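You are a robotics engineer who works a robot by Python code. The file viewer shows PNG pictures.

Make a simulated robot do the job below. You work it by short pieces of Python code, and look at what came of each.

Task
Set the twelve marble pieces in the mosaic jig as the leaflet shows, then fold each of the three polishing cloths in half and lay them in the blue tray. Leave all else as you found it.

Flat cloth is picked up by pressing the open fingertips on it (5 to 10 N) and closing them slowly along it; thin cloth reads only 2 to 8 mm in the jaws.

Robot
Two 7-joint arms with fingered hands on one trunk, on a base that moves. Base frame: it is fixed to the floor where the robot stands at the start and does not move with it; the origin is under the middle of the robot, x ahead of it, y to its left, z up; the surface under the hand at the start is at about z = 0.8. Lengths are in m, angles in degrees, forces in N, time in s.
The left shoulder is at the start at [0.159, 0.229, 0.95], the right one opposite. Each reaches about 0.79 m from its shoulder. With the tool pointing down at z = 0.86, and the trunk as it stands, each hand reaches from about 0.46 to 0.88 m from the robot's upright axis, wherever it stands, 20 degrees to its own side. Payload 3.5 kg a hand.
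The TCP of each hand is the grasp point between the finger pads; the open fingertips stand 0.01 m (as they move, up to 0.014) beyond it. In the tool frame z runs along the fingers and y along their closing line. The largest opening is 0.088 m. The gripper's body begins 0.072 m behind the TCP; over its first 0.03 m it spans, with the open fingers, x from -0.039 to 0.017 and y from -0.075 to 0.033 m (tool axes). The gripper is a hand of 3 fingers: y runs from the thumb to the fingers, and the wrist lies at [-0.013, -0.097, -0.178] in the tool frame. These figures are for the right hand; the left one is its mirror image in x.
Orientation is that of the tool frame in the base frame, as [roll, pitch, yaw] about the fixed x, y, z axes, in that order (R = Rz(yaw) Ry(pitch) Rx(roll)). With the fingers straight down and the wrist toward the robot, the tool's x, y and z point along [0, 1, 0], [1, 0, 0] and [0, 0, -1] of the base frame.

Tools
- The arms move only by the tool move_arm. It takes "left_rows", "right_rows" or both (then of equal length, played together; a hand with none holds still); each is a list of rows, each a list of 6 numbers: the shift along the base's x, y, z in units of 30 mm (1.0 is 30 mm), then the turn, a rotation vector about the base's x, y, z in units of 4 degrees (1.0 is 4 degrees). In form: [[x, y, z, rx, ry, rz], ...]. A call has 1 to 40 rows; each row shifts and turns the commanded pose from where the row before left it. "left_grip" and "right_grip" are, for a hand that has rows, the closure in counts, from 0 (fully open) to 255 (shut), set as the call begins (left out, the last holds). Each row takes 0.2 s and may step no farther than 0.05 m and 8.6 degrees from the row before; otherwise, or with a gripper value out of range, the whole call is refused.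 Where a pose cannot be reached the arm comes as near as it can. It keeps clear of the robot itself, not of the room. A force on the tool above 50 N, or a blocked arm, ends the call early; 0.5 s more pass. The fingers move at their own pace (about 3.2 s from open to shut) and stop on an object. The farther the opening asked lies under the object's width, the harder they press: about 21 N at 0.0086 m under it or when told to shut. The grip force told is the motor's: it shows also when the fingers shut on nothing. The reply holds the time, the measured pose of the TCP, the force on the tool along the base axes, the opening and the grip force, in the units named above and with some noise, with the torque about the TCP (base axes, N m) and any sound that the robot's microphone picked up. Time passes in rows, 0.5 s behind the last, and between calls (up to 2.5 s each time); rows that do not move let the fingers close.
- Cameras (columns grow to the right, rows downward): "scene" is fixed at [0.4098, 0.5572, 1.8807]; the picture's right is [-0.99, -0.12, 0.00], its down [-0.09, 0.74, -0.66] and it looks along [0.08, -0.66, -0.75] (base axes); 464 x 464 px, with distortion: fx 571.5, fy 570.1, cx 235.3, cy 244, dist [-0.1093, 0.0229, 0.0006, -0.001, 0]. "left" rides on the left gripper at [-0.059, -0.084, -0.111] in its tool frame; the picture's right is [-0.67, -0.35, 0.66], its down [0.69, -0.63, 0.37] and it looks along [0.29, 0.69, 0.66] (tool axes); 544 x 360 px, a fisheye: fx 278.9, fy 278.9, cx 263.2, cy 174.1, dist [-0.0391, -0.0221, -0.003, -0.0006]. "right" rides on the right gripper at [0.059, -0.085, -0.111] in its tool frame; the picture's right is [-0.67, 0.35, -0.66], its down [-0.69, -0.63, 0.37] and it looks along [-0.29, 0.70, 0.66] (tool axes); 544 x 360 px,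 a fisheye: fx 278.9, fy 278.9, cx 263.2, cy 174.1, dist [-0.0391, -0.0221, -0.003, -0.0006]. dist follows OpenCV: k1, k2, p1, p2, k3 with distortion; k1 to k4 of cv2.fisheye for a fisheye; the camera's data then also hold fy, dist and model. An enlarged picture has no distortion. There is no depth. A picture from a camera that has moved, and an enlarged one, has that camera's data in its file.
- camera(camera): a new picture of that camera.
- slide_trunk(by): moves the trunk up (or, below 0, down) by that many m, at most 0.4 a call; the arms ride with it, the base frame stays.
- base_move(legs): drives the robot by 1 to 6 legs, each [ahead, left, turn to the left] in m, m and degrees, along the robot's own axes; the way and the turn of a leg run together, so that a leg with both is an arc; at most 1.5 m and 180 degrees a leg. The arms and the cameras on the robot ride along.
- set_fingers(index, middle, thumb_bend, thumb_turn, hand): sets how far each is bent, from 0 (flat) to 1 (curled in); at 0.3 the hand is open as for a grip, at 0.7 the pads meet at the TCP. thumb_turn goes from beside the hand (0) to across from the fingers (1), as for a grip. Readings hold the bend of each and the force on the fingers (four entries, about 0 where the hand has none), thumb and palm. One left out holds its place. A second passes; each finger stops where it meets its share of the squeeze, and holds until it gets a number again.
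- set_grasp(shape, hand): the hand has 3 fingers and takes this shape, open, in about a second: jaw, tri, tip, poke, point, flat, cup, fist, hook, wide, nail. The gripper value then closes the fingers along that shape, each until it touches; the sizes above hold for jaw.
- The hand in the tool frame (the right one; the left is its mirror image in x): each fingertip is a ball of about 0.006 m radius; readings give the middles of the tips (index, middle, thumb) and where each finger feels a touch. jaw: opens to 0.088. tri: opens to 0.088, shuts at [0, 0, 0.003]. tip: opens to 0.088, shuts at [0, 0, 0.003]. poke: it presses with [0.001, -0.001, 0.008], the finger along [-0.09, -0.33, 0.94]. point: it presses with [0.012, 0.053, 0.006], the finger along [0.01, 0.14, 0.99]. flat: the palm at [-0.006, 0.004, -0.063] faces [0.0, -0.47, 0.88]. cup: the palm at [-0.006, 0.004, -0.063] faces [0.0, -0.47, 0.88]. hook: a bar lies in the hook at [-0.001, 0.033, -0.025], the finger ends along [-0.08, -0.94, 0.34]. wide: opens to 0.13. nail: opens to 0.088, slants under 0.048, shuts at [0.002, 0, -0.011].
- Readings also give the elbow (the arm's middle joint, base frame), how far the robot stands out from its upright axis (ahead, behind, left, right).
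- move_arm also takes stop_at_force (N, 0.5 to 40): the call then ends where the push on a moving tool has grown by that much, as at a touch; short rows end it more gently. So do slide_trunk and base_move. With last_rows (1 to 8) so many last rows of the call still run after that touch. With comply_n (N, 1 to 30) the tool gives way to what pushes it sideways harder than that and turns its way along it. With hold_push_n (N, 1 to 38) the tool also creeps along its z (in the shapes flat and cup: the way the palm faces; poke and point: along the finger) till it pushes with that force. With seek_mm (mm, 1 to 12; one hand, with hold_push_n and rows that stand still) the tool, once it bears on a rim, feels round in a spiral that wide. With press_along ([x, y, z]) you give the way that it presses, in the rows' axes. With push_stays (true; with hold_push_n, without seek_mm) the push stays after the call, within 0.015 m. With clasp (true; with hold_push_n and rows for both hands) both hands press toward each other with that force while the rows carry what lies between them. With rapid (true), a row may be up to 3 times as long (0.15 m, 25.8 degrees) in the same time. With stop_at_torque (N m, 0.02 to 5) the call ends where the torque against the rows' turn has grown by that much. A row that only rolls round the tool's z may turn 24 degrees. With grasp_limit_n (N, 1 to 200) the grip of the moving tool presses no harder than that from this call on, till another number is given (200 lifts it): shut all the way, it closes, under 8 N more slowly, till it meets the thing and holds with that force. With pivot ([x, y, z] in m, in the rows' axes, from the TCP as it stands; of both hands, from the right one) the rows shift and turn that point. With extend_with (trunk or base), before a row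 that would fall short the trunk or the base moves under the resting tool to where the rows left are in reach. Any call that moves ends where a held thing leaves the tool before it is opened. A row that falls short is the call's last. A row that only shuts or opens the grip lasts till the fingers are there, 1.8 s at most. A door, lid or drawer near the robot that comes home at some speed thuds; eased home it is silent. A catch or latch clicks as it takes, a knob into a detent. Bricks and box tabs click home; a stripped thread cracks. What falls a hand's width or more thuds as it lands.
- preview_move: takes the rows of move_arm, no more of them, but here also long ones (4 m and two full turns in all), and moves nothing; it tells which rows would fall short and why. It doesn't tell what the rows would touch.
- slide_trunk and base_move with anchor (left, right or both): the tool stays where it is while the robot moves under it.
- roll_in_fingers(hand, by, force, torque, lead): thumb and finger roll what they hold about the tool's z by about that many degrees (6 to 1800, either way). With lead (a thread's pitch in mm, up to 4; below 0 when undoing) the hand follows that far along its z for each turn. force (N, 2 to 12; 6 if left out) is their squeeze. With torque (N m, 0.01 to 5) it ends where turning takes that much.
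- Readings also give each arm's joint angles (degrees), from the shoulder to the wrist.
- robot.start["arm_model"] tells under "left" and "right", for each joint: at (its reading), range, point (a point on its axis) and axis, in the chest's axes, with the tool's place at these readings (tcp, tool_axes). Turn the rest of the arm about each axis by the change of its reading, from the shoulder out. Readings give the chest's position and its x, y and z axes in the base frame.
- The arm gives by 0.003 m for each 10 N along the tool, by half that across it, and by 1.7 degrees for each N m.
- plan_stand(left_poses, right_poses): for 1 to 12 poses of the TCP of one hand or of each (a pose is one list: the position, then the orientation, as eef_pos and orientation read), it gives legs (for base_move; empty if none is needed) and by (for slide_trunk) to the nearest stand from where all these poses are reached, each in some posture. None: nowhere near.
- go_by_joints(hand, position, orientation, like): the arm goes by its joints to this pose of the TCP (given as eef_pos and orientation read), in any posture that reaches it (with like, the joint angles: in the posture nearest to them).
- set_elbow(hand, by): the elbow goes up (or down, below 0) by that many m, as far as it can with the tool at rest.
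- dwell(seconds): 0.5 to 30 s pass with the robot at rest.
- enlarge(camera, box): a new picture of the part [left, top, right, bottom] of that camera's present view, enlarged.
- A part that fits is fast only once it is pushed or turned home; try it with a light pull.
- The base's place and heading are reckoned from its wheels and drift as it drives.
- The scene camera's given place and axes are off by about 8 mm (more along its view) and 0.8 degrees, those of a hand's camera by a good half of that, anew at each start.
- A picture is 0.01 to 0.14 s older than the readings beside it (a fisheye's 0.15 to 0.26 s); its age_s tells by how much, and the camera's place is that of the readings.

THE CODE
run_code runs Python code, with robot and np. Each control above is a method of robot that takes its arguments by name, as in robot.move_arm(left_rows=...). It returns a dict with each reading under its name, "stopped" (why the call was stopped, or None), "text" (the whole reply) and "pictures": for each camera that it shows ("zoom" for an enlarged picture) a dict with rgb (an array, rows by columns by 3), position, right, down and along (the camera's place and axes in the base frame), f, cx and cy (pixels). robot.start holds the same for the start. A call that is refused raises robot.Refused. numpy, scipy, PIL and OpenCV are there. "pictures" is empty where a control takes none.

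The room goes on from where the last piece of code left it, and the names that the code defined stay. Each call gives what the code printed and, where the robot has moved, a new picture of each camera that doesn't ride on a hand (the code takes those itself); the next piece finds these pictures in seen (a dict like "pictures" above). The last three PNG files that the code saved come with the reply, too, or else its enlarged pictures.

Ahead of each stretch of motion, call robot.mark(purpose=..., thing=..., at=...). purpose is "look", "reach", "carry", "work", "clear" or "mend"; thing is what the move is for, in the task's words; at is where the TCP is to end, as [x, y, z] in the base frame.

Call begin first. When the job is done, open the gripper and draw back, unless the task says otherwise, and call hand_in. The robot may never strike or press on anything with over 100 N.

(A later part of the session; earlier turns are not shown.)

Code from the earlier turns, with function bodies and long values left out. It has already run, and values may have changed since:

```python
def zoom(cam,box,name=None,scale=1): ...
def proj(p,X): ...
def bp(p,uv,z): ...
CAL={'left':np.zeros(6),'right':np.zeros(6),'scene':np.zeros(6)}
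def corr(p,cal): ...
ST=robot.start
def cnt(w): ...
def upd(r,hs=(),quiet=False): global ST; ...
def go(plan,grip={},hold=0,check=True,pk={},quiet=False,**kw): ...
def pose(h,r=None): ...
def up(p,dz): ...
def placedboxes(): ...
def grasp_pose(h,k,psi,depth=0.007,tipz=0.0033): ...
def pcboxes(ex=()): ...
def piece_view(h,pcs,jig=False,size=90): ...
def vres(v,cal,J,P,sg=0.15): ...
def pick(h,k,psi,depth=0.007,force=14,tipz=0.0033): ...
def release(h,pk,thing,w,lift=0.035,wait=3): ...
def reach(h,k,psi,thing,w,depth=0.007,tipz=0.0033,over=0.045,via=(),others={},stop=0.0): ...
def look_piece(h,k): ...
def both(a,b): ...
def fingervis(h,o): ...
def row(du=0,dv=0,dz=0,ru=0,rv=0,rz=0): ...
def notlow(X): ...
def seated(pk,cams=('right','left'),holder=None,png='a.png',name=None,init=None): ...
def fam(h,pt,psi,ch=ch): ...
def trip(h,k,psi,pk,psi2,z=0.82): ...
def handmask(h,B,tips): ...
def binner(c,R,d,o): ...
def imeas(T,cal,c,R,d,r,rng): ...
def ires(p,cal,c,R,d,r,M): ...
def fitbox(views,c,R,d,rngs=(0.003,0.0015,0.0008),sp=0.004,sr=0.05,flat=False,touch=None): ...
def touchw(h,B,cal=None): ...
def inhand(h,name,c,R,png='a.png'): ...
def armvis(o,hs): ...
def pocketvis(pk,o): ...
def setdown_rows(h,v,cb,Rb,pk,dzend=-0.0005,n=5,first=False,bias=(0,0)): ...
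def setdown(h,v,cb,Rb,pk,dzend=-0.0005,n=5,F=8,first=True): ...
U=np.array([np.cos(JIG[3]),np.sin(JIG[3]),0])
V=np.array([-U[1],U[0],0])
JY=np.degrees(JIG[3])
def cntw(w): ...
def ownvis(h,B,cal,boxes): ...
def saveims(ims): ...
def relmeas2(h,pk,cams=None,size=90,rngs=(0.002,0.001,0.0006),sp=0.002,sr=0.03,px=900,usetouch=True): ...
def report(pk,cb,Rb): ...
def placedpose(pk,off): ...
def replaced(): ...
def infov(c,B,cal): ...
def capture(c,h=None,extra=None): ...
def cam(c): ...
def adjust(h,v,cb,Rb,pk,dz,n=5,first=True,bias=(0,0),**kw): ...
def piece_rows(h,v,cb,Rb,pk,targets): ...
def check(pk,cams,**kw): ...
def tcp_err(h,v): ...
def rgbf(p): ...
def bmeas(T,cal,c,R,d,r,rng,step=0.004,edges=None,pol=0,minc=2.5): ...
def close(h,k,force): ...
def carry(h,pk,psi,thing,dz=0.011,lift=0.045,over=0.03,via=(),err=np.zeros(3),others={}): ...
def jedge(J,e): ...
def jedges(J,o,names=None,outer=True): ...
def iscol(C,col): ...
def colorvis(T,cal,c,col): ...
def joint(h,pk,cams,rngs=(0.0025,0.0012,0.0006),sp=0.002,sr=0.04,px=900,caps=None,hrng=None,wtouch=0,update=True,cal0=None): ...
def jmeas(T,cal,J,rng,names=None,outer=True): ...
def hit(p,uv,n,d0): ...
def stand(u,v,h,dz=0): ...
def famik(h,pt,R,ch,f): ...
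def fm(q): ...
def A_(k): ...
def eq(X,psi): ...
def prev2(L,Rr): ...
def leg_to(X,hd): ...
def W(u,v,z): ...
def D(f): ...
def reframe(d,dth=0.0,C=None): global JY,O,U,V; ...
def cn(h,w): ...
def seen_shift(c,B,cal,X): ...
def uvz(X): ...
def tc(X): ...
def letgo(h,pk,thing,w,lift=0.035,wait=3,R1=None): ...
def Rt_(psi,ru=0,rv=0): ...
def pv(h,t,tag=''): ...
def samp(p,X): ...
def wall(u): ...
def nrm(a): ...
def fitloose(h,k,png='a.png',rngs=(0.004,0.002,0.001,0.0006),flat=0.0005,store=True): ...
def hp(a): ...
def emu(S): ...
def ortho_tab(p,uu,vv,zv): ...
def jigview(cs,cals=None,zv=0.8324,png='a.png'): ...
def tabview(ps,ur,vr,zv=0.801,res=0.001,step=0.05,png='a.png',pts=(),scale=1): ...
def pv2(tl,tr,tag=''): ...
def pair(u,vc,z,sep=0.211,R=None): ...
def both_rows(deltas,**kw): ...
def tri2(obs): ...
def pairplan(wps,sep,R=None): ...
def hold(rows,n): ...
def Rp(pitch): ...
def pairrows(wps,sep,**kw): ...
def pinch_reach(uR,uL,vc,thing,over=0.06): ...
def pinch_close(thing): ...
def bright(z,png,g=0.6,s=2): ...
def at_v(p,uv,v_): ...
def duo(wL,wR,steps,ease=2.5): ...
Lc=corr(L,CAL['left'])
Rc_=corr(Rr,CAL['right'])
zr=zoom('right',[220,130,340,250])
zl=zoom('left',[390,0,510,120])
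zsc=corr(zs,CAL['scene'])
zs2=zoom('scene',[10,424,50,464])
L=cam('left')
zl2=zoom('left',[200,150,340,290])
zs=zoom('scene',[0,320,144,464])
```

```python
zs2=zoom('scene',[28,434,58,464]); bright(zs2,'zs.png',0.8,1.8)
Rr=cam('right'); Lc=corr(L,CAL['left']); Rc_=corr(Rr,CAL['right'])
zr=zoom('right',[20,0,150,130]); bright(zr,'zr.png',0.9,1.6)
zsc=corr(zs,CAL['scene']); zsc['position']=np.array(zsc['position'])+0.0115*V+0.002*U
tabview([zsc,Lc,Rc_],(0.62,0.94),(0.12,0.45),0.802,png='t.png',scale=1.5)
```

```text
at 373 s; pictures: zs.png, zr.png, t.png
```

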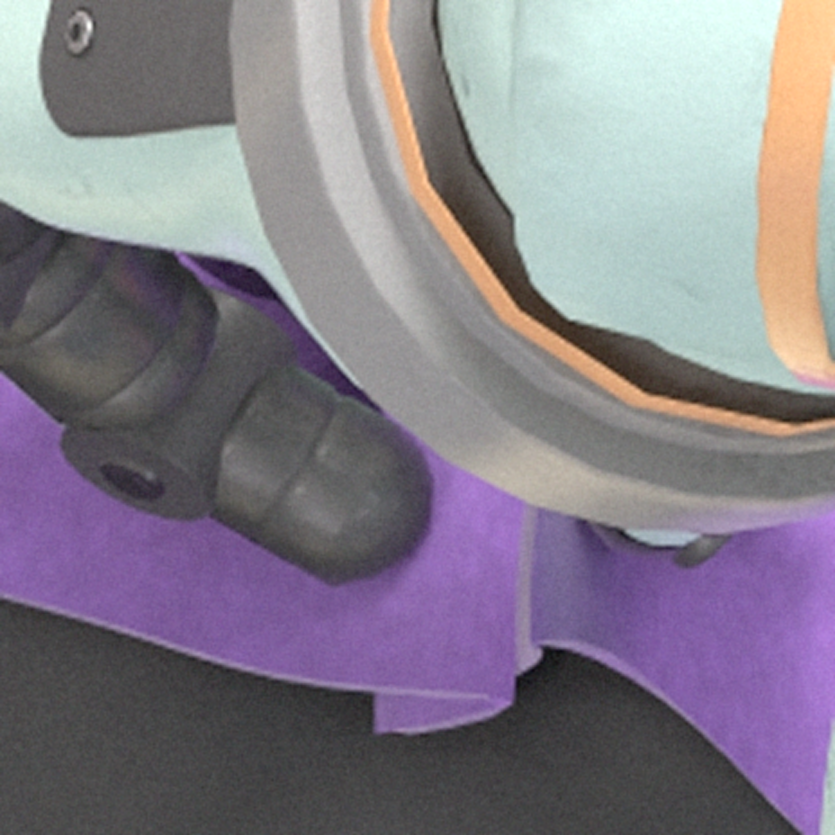

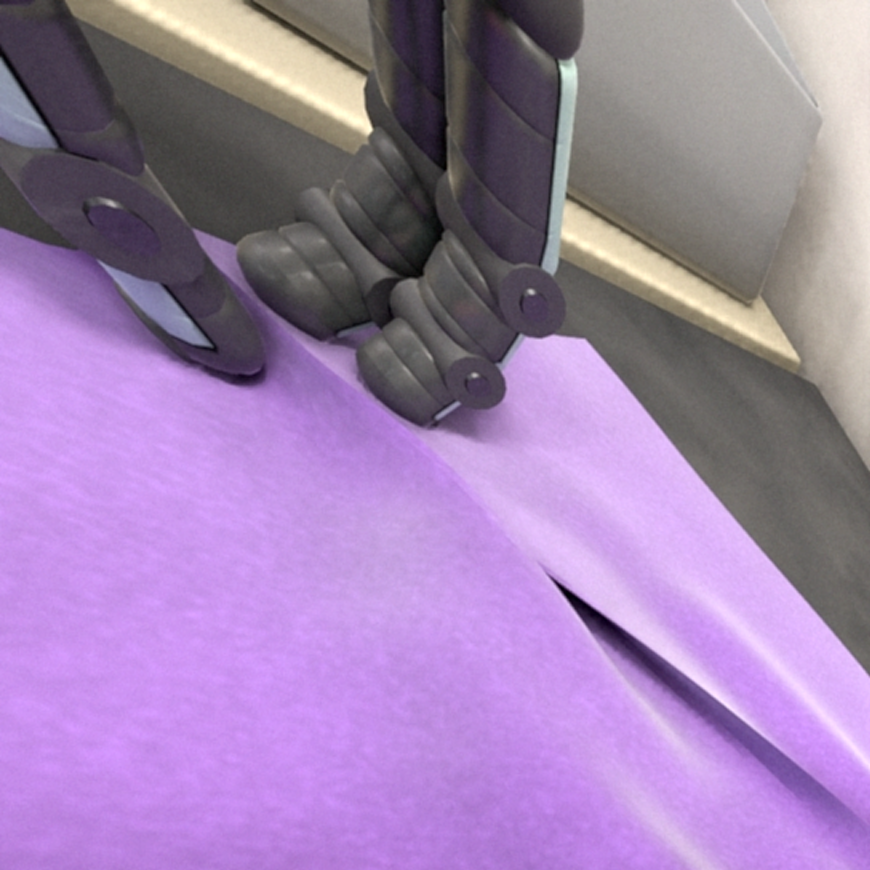

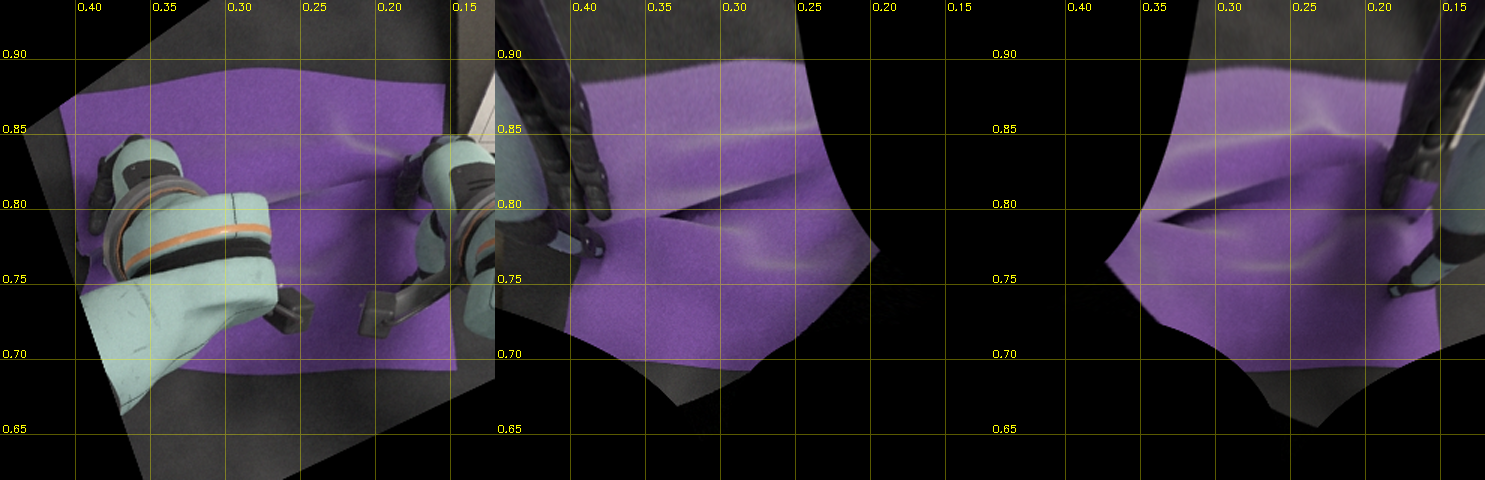

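```python
robot.mark(purpose='mend',thing='purple polishing cloth: smooth it flat again',at=pose('left')[0].tolist())
r=upd(robot.move_arm(left_rows=[[0]*6]*6,left_grip=cn('left',0.078),hold_push_n=5),['left'])
print(ST['right_bend'])
b=ST['right_bend']
r=upd(robot.set_fingers(hand='right',index=b[0]+0.13),['right'])
L=cam('left'); Rr=cam('right'); bright(L,'l.png',0.7,2); bright(Rr,'r.png',0.7,2)
zs=zoom('scene',[0,320,144,464]); bright(zs,'zs.png',0.8,2)
```

```text
t 375.0 stopped None chest [0.1786, 0.2515, 0.9356] [-0.041, 0.414]
  left [0.8381, 0.1974, 0.8102] [179.8, -5.1, 77.4] F [0.8, 0.8, 6.8] w 0.0784 gf 3.2 ff [0.1, 0.0, 0.0, 0.0, 0.0, 0.1] 
    q [112.4, 41.4, -66.7, 68.5, 85.3, -93.3, 79.2] tips [[-0.0049, 0.0448, 0.0031], [0.0092, 0.0445, 0.0027], [0.0001, -0.0451, 0.0037]]
   left_mean force : [0.05, 1.06, 5.12]
   right_mean force : [0.77, -1.9, 7.04]
   left joints allow a turn about the tool's z of : [70.0, -60.0]
[0.5, 0.5, 0.49, 1.0]
t 376.3 stopped None chest [0.1791, 0.2514, 0.9355] [-0.041, 0.414]
  right [0.7954, 0.0032, 0.8114] [179.0, 4.6, 77.1] F [7.5, -1.4, 7.7] w 0.0386 gf 0.0 ff [0.0, 0.1, 0.0, 0.0, 0.0, 0.0] 
    q [107.7, 42.9, -59.1, 71.4, 81.8, -96.5, 78.5] tips [[0.0051, 0.0236, 0.0053], [-0.0089, 0.027, 0.003], [-0.0008, -0.0288, 0.002]]
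   left_mean force : [-0.02, 1.1, 6.77]
   right_mean force : [5.06, -2.55, 7.23]
at 376 s; pictures: scene, l.png, r.png, zs.png
```

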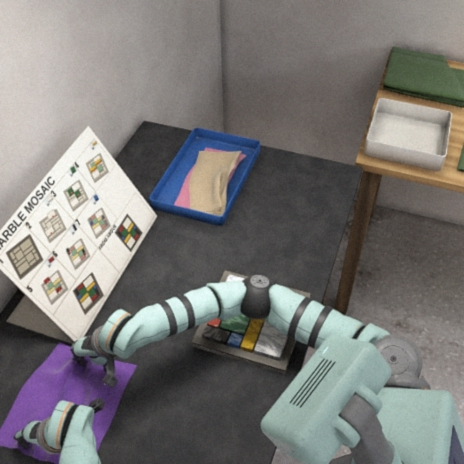

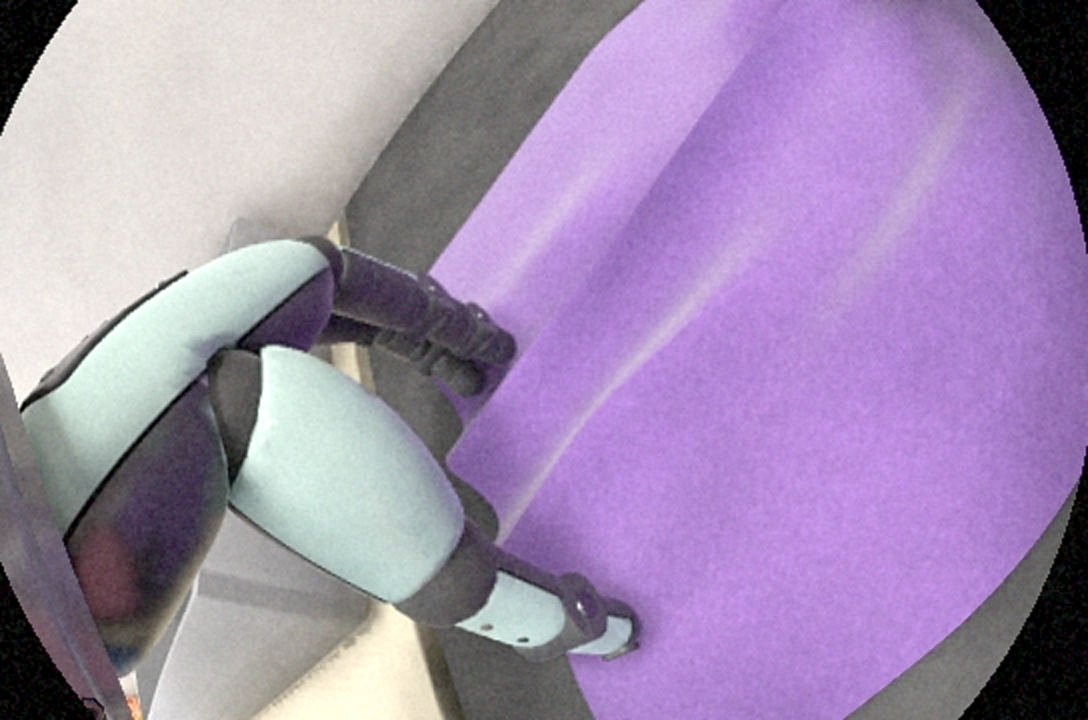

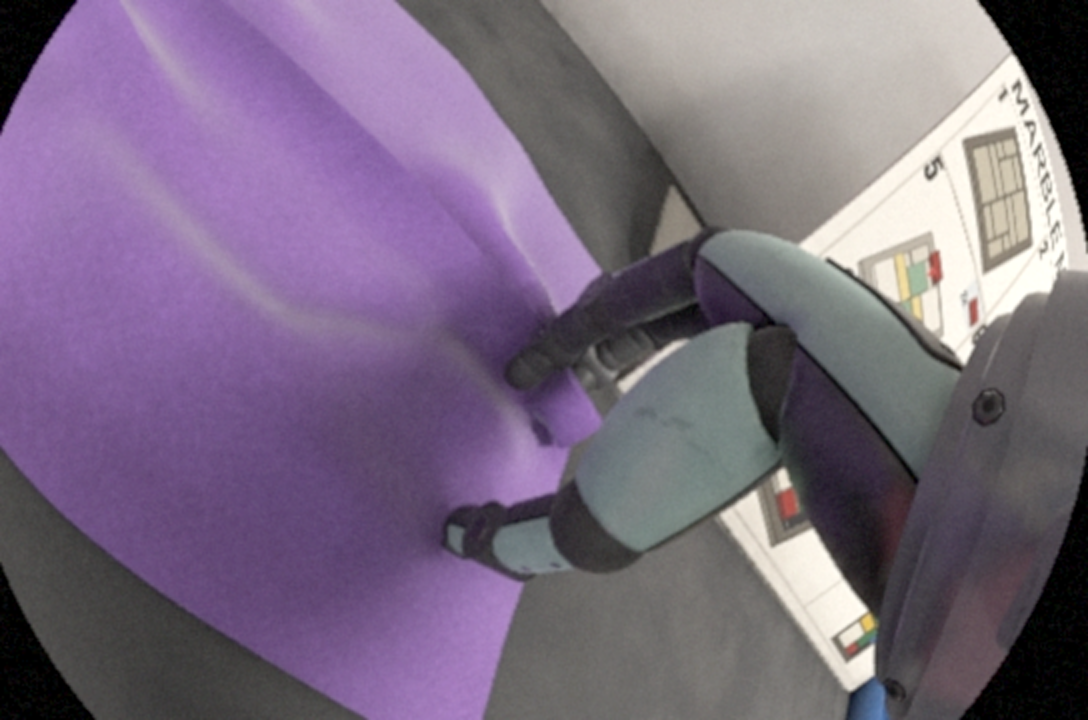

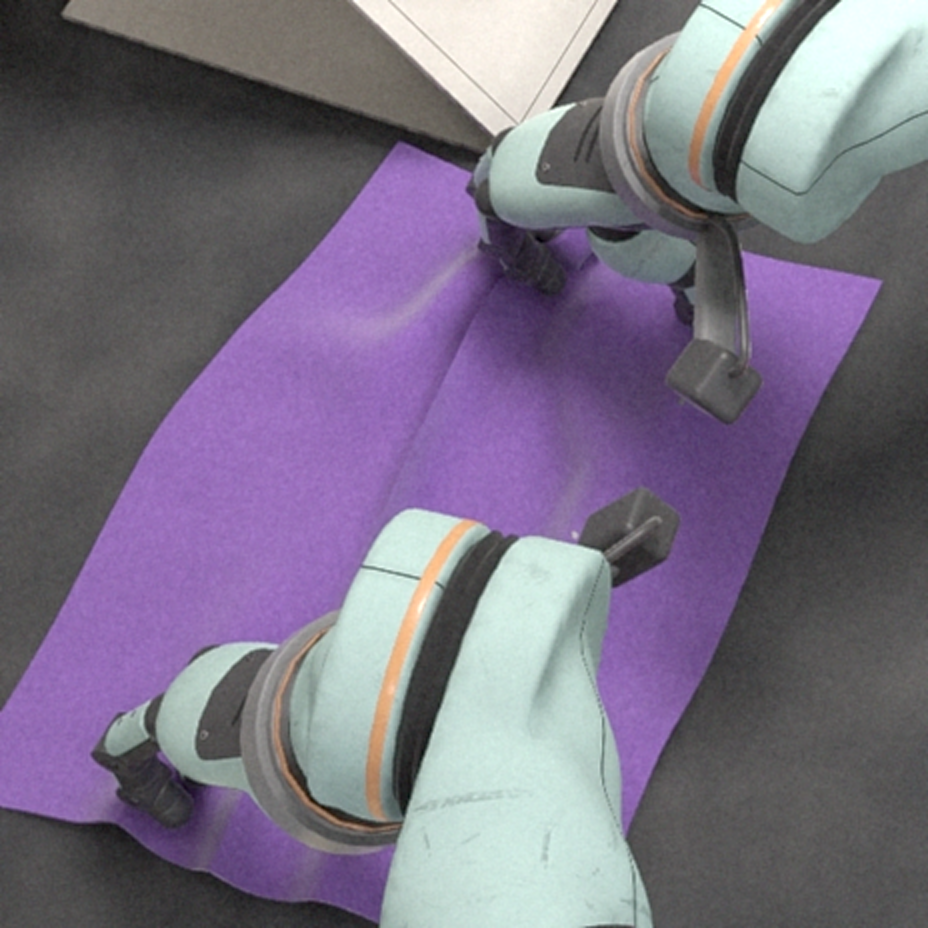

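```python
robot.mark(purpose='mend',thing='purple polishing cloth: draw its near hem toward me to pull it flat',at=W(0.695,0.185,0.818).tolist())
RR2,RL2=Rt_(JY,-5,8),Rt_(JY,5,8)
pr,pl=tc(pose('right')[0]),tc(pose('left')[0])
plan={'right':[(W(pr[0]-0.002,pr[1],0.832),Rt_(JY,-5,2),0.008),(W(0.752,0.183,0.850),RR2,0.012)],'left':[(W(pl[0]-0.002,pl[1],0.832),Rt_(JY,5,2),0.008),(W(0.745,0.378,0.850),RL2,0.014)]}
r=go(plan,{})
L=cam('left'); Rr=cam('right'); bright(L,'l.png',0.7,2); bright(Rr,'r.png',0.7,2)
Lc=corr(L,CAL['left']); Rc_=corr(Rr,CAL['right'])
tabview([Lc,Rc_],(0.62,0.94),(0.12,0.45),0.802,png='t.png',scale=2)
```

```text
t 377.4 stopped stopped in row 4 (left hand): the held thing left the tool; the commanded pose is now the measured one chest [0.1806, 0.251, 0.9352] [-0.041, 0.414]
  right [0.7917, 0.0038, 0.8244] [-177.5, 5.1, 77.9] F [1.1, 0.0, 0.2] w 0.0279 gf 0.0 ff [0.0, 0.1, 0.1, 0.1, 0.1, 0.1] 
    q [110.1, 42.0, -58.4, 68.2, 87.2, -100.8, 76.8] tips [[0.0049, 0.0144, 0.004], [-0.0089, 0.027, 0.003], [-0.0008, -0.0288, 0.002]]
  left [0.8355, 0.1977, 0.8244] [-177.9, -5.0, 77.1] F [-0.5, -0.3, -1.9] w 0.0764 gf 0.1 ff [0.1, 0.1, 0.1, 0.0, 0.0, 0.1] 
    q [114.2, 41.1, -65.7, 66.6, 89.5, -96.5, 78.1] tips [[-0.0049, 0.0448, 0.0031], [0.0094, 0.0447, 0.0026], [0.0007, -0.0458, 0.0017]]
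   left joints allow a turn about the tool's z of : [70.0, -60.0]
   right joints allow a turn about the tool's z of : [60.0, -70.0]
   stopped in row 4 (left hand) : the held thing left the tool; the commanded pose is now the measured one
at 377 s; pictures: scene, l.png, r.png, t.png
```

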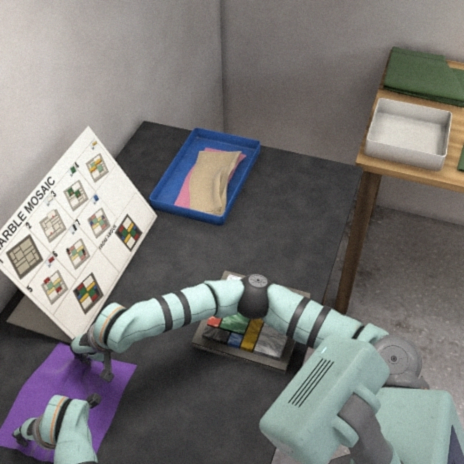

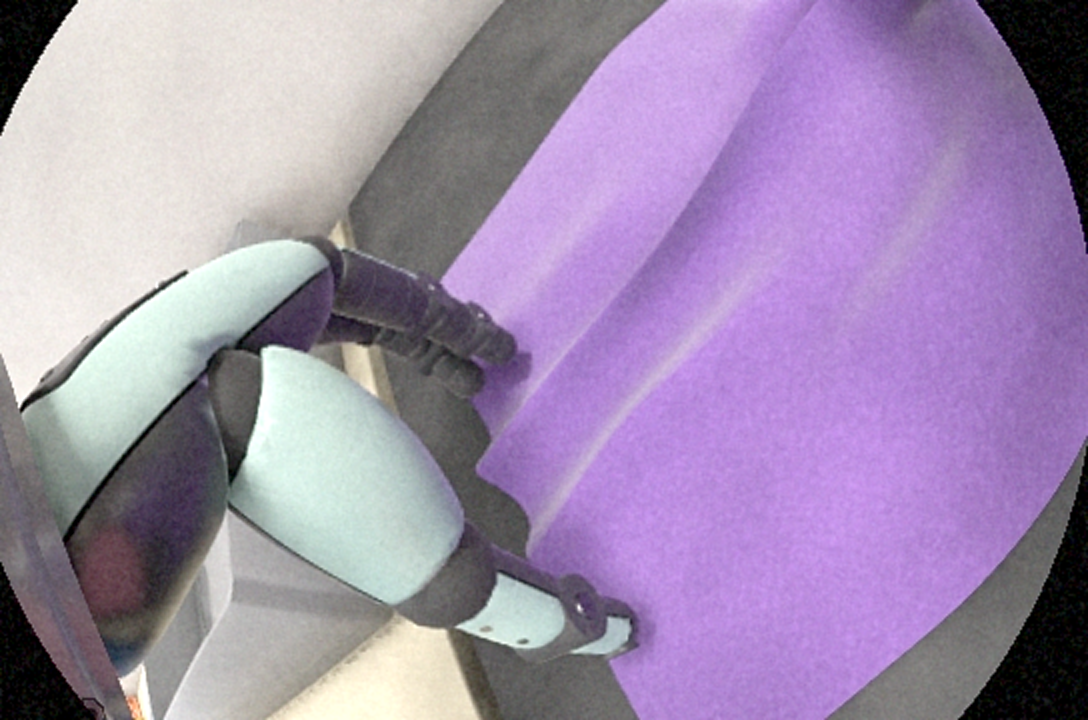

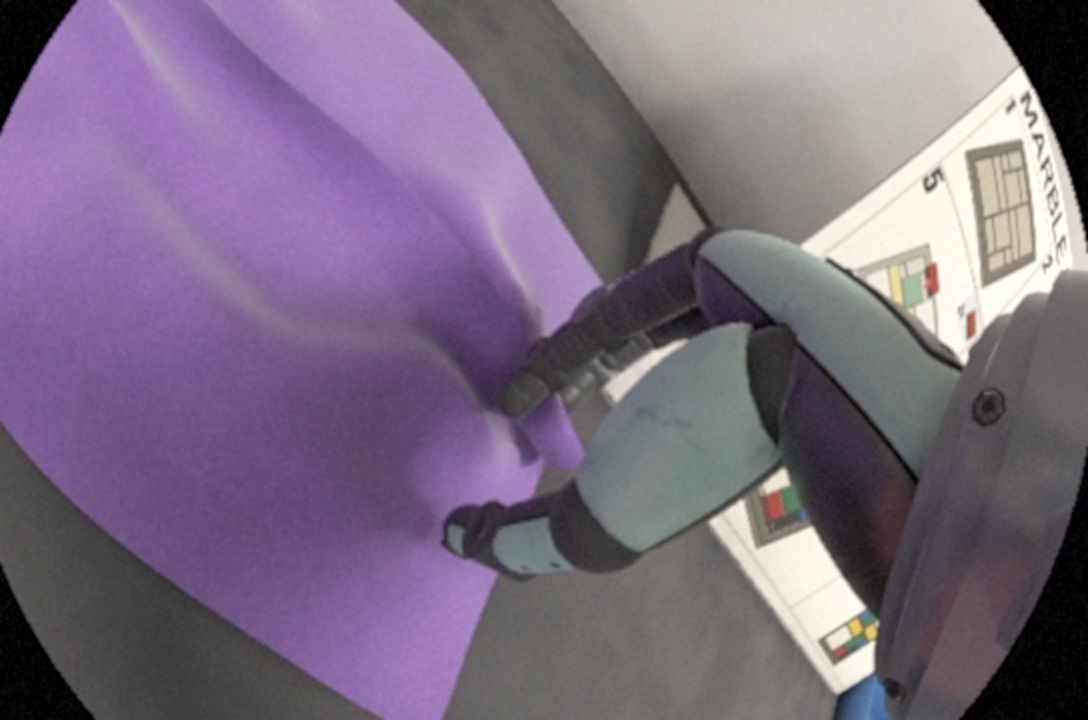

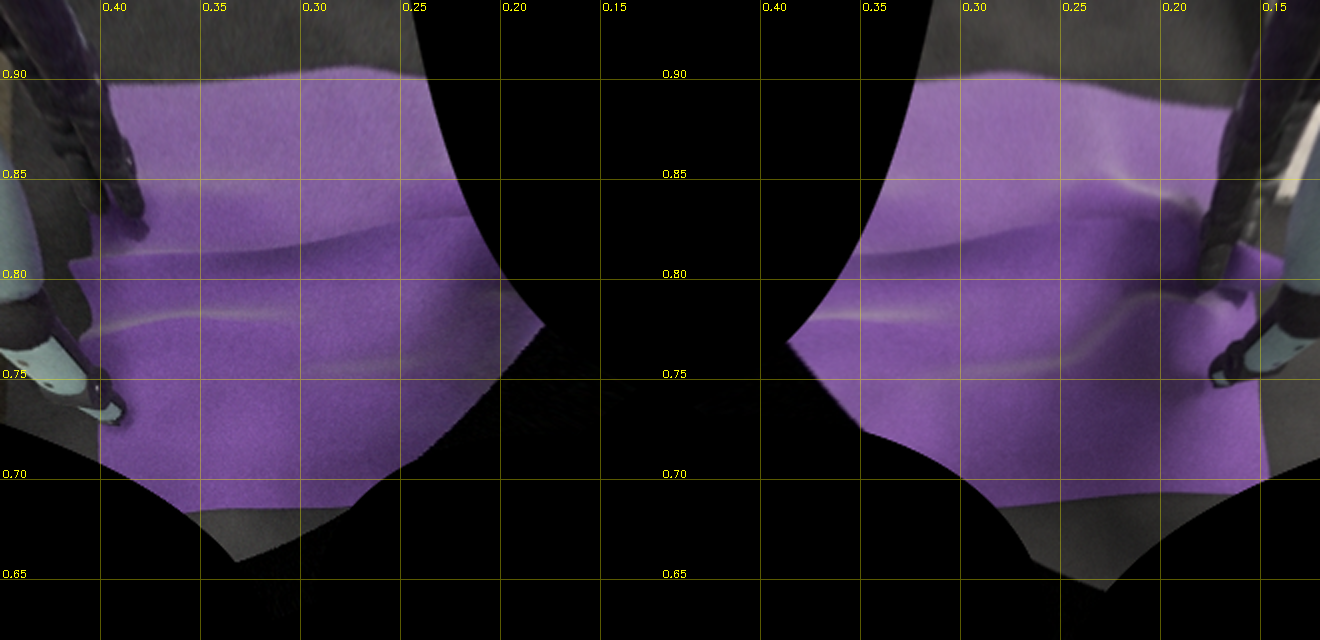

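```python
plan={'right':[(W(0.772,0.181,0.842),Rt_(JY,-5,5),0.012),(W(0.735,0.183,0.853),Rt_(JY,-5,10),0.016)],'left':[(W(0.768,0.379,0.842),Rt_(JY,5,5),0.012),(W(0.728,0.376,0.853),Rt_(JY,5,10),0.017)]}
r=go(plan,{'left':cn('left',0.044)})
L=cam('left'); Rr=cam('right'); bright(L,'l.png',0.7,2); bright(Rr,'r.png',0.7,2)
Lc=corr(L,CAL['left']); Rc_=corr(Rr,CAL['right'])
tabview([Lc,Rc_],(0.62,0.94),(0.12,0.45),0.802,png='t.png',scale=2)
```

```text
t 379.5 stopped None chest [0.181, 0.2509, 0.9352] [-0.041, 0.414]
  right [0.7529, 0.0156, 0.8534] [-170.4, 4.8, 78.1] F [0.7, 0.2, -0.8] w 0.0279 gf 0.0 ff [0.0, 0.0, 0.0, 0.0, 0.0, 0.1] 
    q [113.6, 44.1, -58.2, 71.9, 101.7, -113.4, 84.4] tips [[0.0049, 0.0144, 0.004], [-0.0089, 0.027, 0.003], [-0.0008, -0.0288, 0.002]]
  left [0.7883, 0.2052, 0.853] [-170.1, -4.8, 76.9] F [0.9, 1.1, -0.3] w 0.0433 gf 0.0 ff [0.1, 0.1, 0.0, 0.1, 0.0, 0.0] 
    q [117.8, 44.0, -65.4, 72.3, 104.7, -109.5, 86.0] tips [[-0.005, 0.0285, 0.004], [0.0089, 0.0262, 0.0031], [0.0002, -0.0279, 0.0015]]
   left joints allow a turn about the tool's z of : [80.0, -60.0]
   right joints allow a turn about the tool's z of : [70.0, -80.0]
at 380 s; pictures: scene, l.png, r.png, t.png
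```

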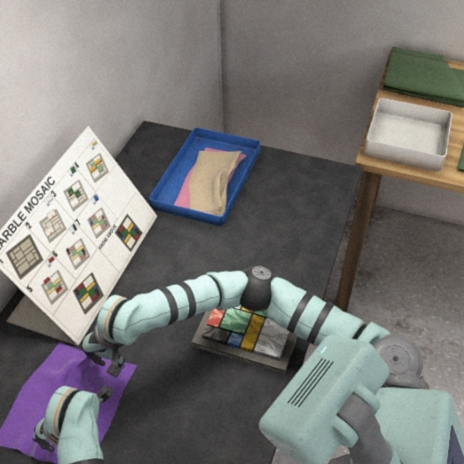

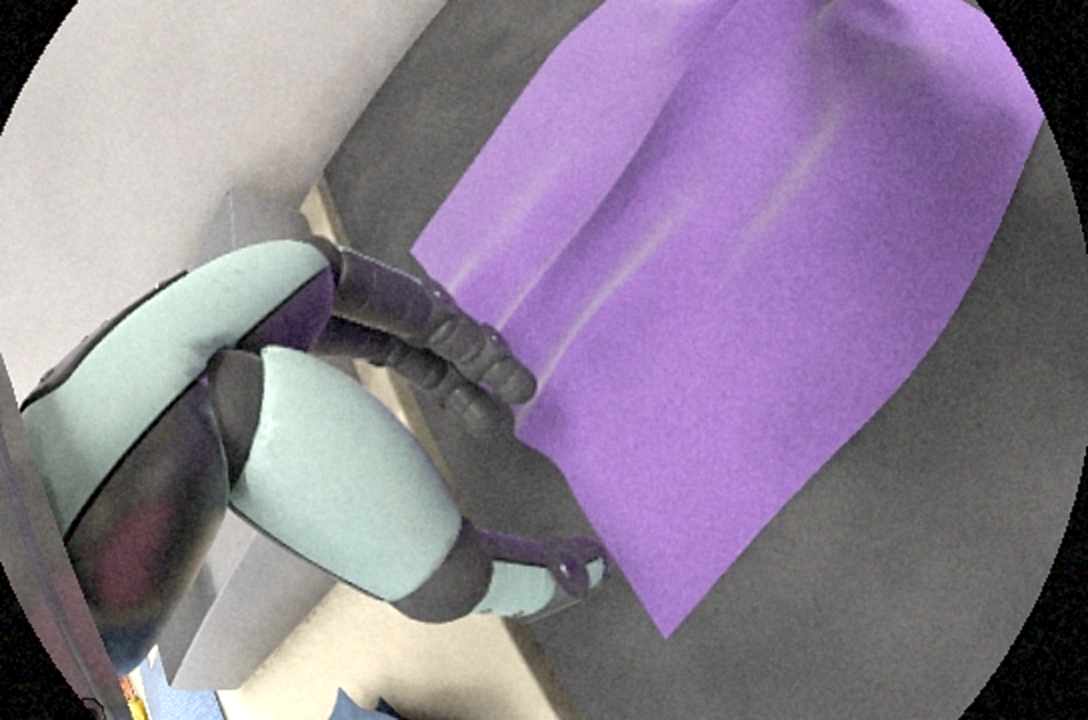

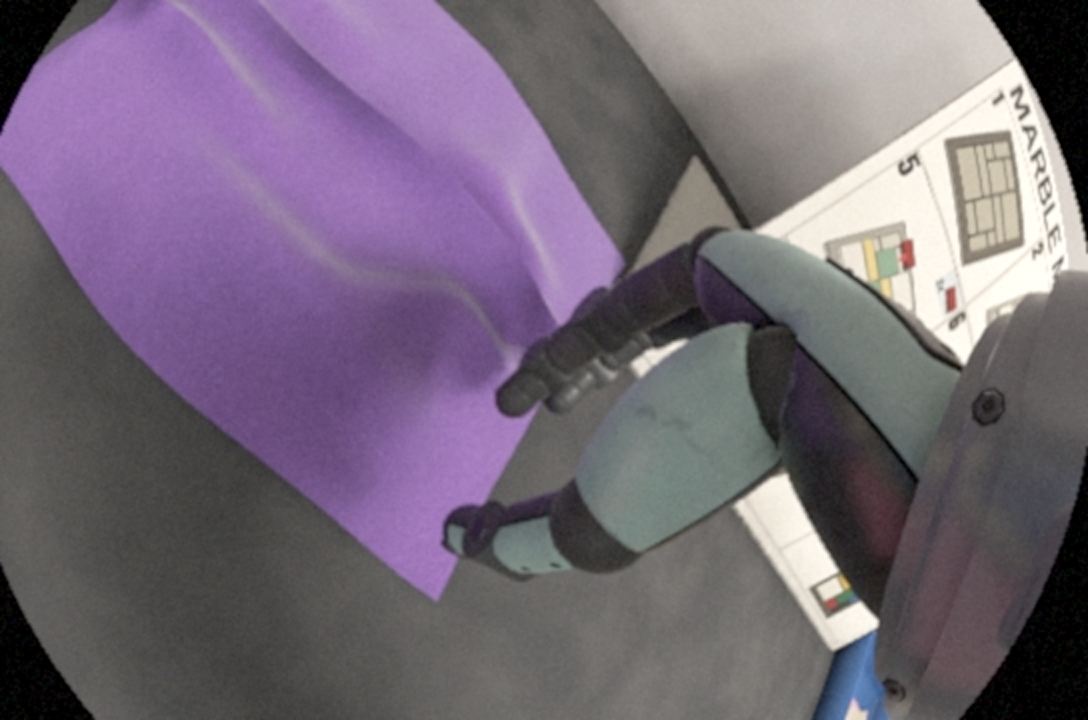

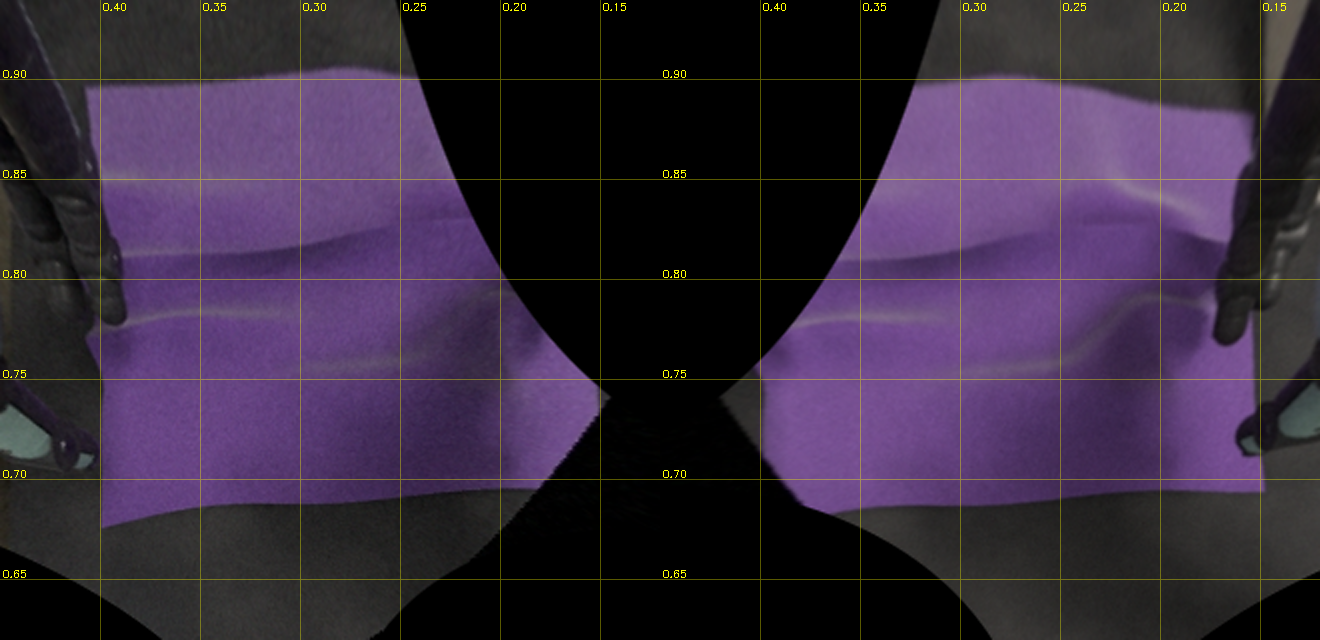

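```python
RR2,RL2=Rt_(JY,-4,11),Rt_(JY,4,11)
plan={'right':[(W(0.697,0.186,0.836),RR2,0.016),(W(0.693,0.186,0.8185),RR2,0.009)],'left':[(W(0.686,0.369,0.836),RL2,0.017),(W(0.682,0.369,0.8185),RL2,0.009)]}
r=go(plan,{'right':cn('right',0.044)})
if r['stopped'] is None:
    Z=[[0]*6]*3
    prof=np.array([3,7,11,13,13,13,11,6,3]); prof=prof/prof.sum()
    r=upd(robot.move_arm(right_rows=Z+[row(-82*a,0,0) for a in prof],left_rows=Z+[row(-66*a,0,0) for a in prof],hold_push_n=4),['left','right'])
    print(tc(pose('left')[0]),tc(pose('right')[0]))
L=cam('left'); Rr=cam('right'); bright(L,'l.png',0.7,2); bright(Rr,'r.png',0.7,2)
Lc=corr(L,CAL['left']); Rc_=corr(Rr,CAL['right'])
zs=zoom('scene',[0,304,170,464]); zsc=corr(zs,CAL['scene']); zsc['position']=np.array(zsc['position'])+0.0115*V+0.002*U
tabview([zsc,Lc,Rc_],(0.58,0.92),(0.12,0.45),0.802,png='t.png',scale=1.5)
```

```text
t 381.6 stopped None chest [0.1807, 0.2509, 0.9352] [-0.041, 0.414]
  right [0.7114, 0.0272, 0.8183] [-168.9, 4.1, 77.7] F [0.9, 0.3, -1.4] w 0.065 gf 0.1 ff [0.0, 0.1, 0.1, 0.1, 0.0, 0.1] 
    q [109.4, 49.1, -60.2, 86.3, 104.0, -113.8, 94.5] tips [[0.005, 0.039, 0.0036], [-0.0097, 0.0387, 0.003], [0.0002, -0.0389, 0.0022]]
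  left [0.7416, 0.2092, 0.8176] [-169.1, -4.4, 77.1] F [0.9, 1.0, -0.1] w 0.0433 gf 0.1 ff [0.0, 0.0, 0.0, 0.1, 0.0, 0.0] 
    q [114.6, 48.6, -67.9, 87.6, 105.6, -109.4, 97.4] tips [[-0.005, 0.0285, 0.004], [0.0089, 0.0262, 0.0031], [0.0002, -0.0279, 0.0015]]
   left joints allow a turn about the tool's z of : [110.0, -60.0]
   right joints allow a turn about the tool's z of : [80.0, -100.0]
t 384.5 stopped None chest [0.1801, 0.251, 0.9354] [-0.041, 0.414]
  left [0.6778, 0.2237, 0.8163] [-169.4, -4.1, 77.2] F [5.4, 0.4, 5.0] w 0.0455 gf 0.0 ff [4.8, 0.0, 0.1, 0.0, 0.0, 0.0] 
    q [116.3, 54.9, -70.6, 105.3, 109.9, -111.4, 110.8] tips [[-0.0053, 0.0309, 0.0035], [0.0089, 0.0262, 0.0031], [0.0002, -0.0279, 0.0015]]
  right [0.6316, 0.0449, 0.8176] [-169.3, 4.0, 77.6] F [3.5, -2.1, 3.6] w 0.0645 gf 0.1 ff [0.1, 0.0, 0.0, 0.0, 0.1, 0.0] 
    q [110.9, 57.6, -64.0, 108.5, 111.0, -116.6, 111.6] tips [[0.005, 0.039, 0.0036], [-0.0097, 0.0387, 0.003], [0.0002, -0.0389, 0.0022]]
   left_touch : [[-0.0086, 0.0335, 0.0102], None, None]
   left joints allow a turn about the tool's z of : [120.0, -80.0]
   right joints allow a turn about the tool's z of : [60.0, -110.0]
[0.61622381 0.36959282 0.81645102] [0.61055241 0.1852684  0.81742306]
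at 385 s; pictures: scene, l.png, r.png, t.png
```

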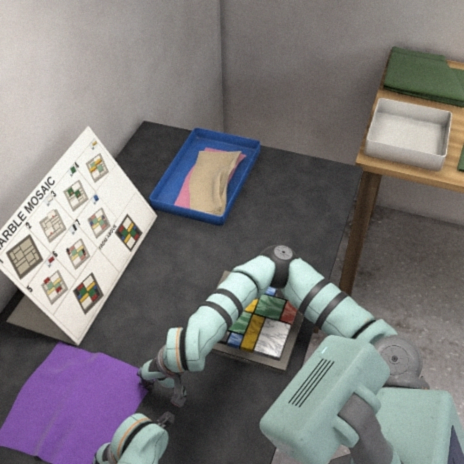

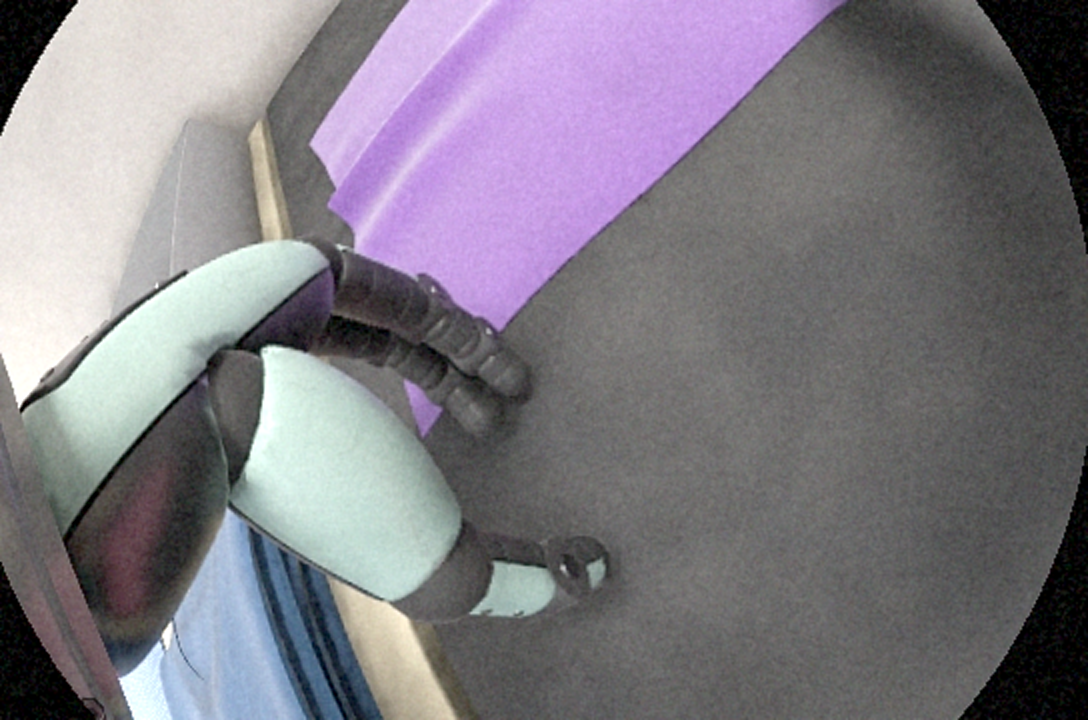

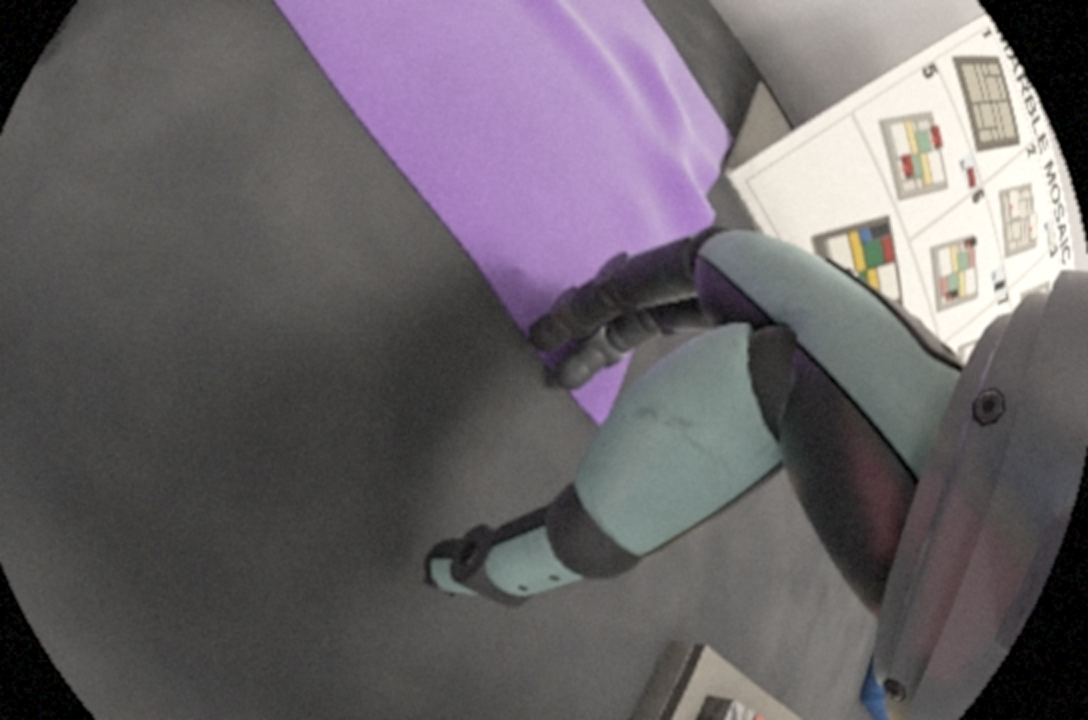

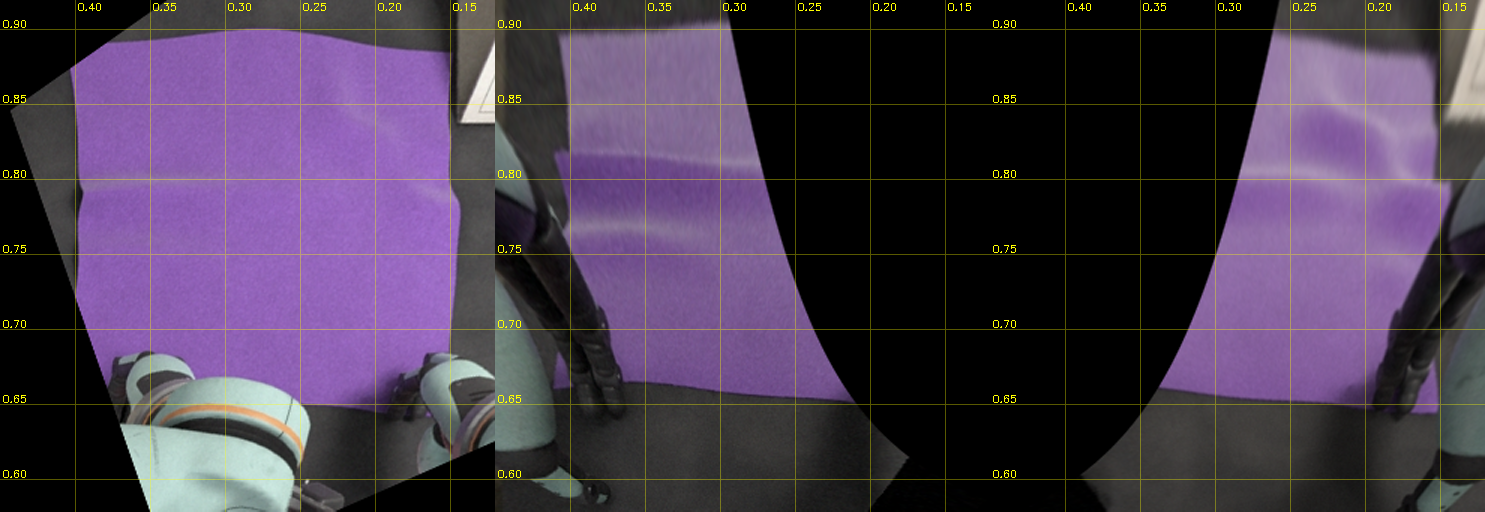

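```python
print(ST['right_shape'],cn('right',0.044),cnt(0.044),cntw(0.044),cnt(0.065))
robot.mark(purpose='reach',thing='purple polishing cloth',at=W(0.772,0.178,0.811).tolist())
plan={'right':[(W(0.625,0.184,0.842),Rt_(JY,-4,9),0.016),(W(0.73,0.178,0.856),Rt_(JY,-5,0),0.026),(W(0.765,0.176,0.846),Rt_(JY,-5,0),0.018)],
      'left':[(W(0.631,0.370,0.842),Rt_(JY,4,9),0.016),(W(0.738,0.373,0.856),Rt_(JY,5,0),0.026),(W(0.775,0.374,0.846),Rt_(JY,5,0),0.018)]}
r=go(plan,{'left':cnt(0.056),'right':cnt(0.056)})
L=cam('left'); Rr=cam('right'); bright(L,'l.png',0.7,2); bright(Rr,'r.png',0.7,2)
Lc=corr(L,CAL['left']); Rc_=corr(Rr,CAL['right'])
tabview([Lc,Rc_],(0.62,0.92),(0.12,0.45),0.802,png='t.png',scale=2)
```

```text
wide 169 128 169 67
t 387.6 stopped None chest [0.181, 0.2509, 0.9352] [-0.041, 0.414]
  right [0.7806, 0.0028, 0.8447] [-179.2, 5.2, 77.4] F [0.9, -0.4, -0.6] w 0.0806 gf 0.1 ff [0.0, 0.1, 0.0, 0.0, 0.0, 0.0] 
    q [110.9, 44.8, -58.1, 73.6, 88.6, -103.7, 80.7] tips [[0.0051, 0.0463, 0.003], [-0.0085, 0.0475, 0.0026], [0.0006, -0.0479, 0.0023]]
  left [0.8325, 0.1929, 0.8438] [-179.4, -4.9, 77.5] F [-0.9, 2.2, -1.1] w 0.0561 gf 0.2 ff [0.0, 0.0, 0.0, 0.1, 0.0, 0.0] 
    q [115.6, 41.2, -64.8, 67.8, 89.6, -98.5, 80.1] tips [[-0.0047, 0.0337, 0.0038], [0.009, 0.0325, 0.0032], [0.0008, -0.034, 0.0024]]
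   left joints allow a turn about the tool's z of : [70.0, -60.0]
   right joints allow a turn about the tool's z of : [70.0, -80.0]
at 388 s; pictures: scene, l.png, r.png, t.png
```

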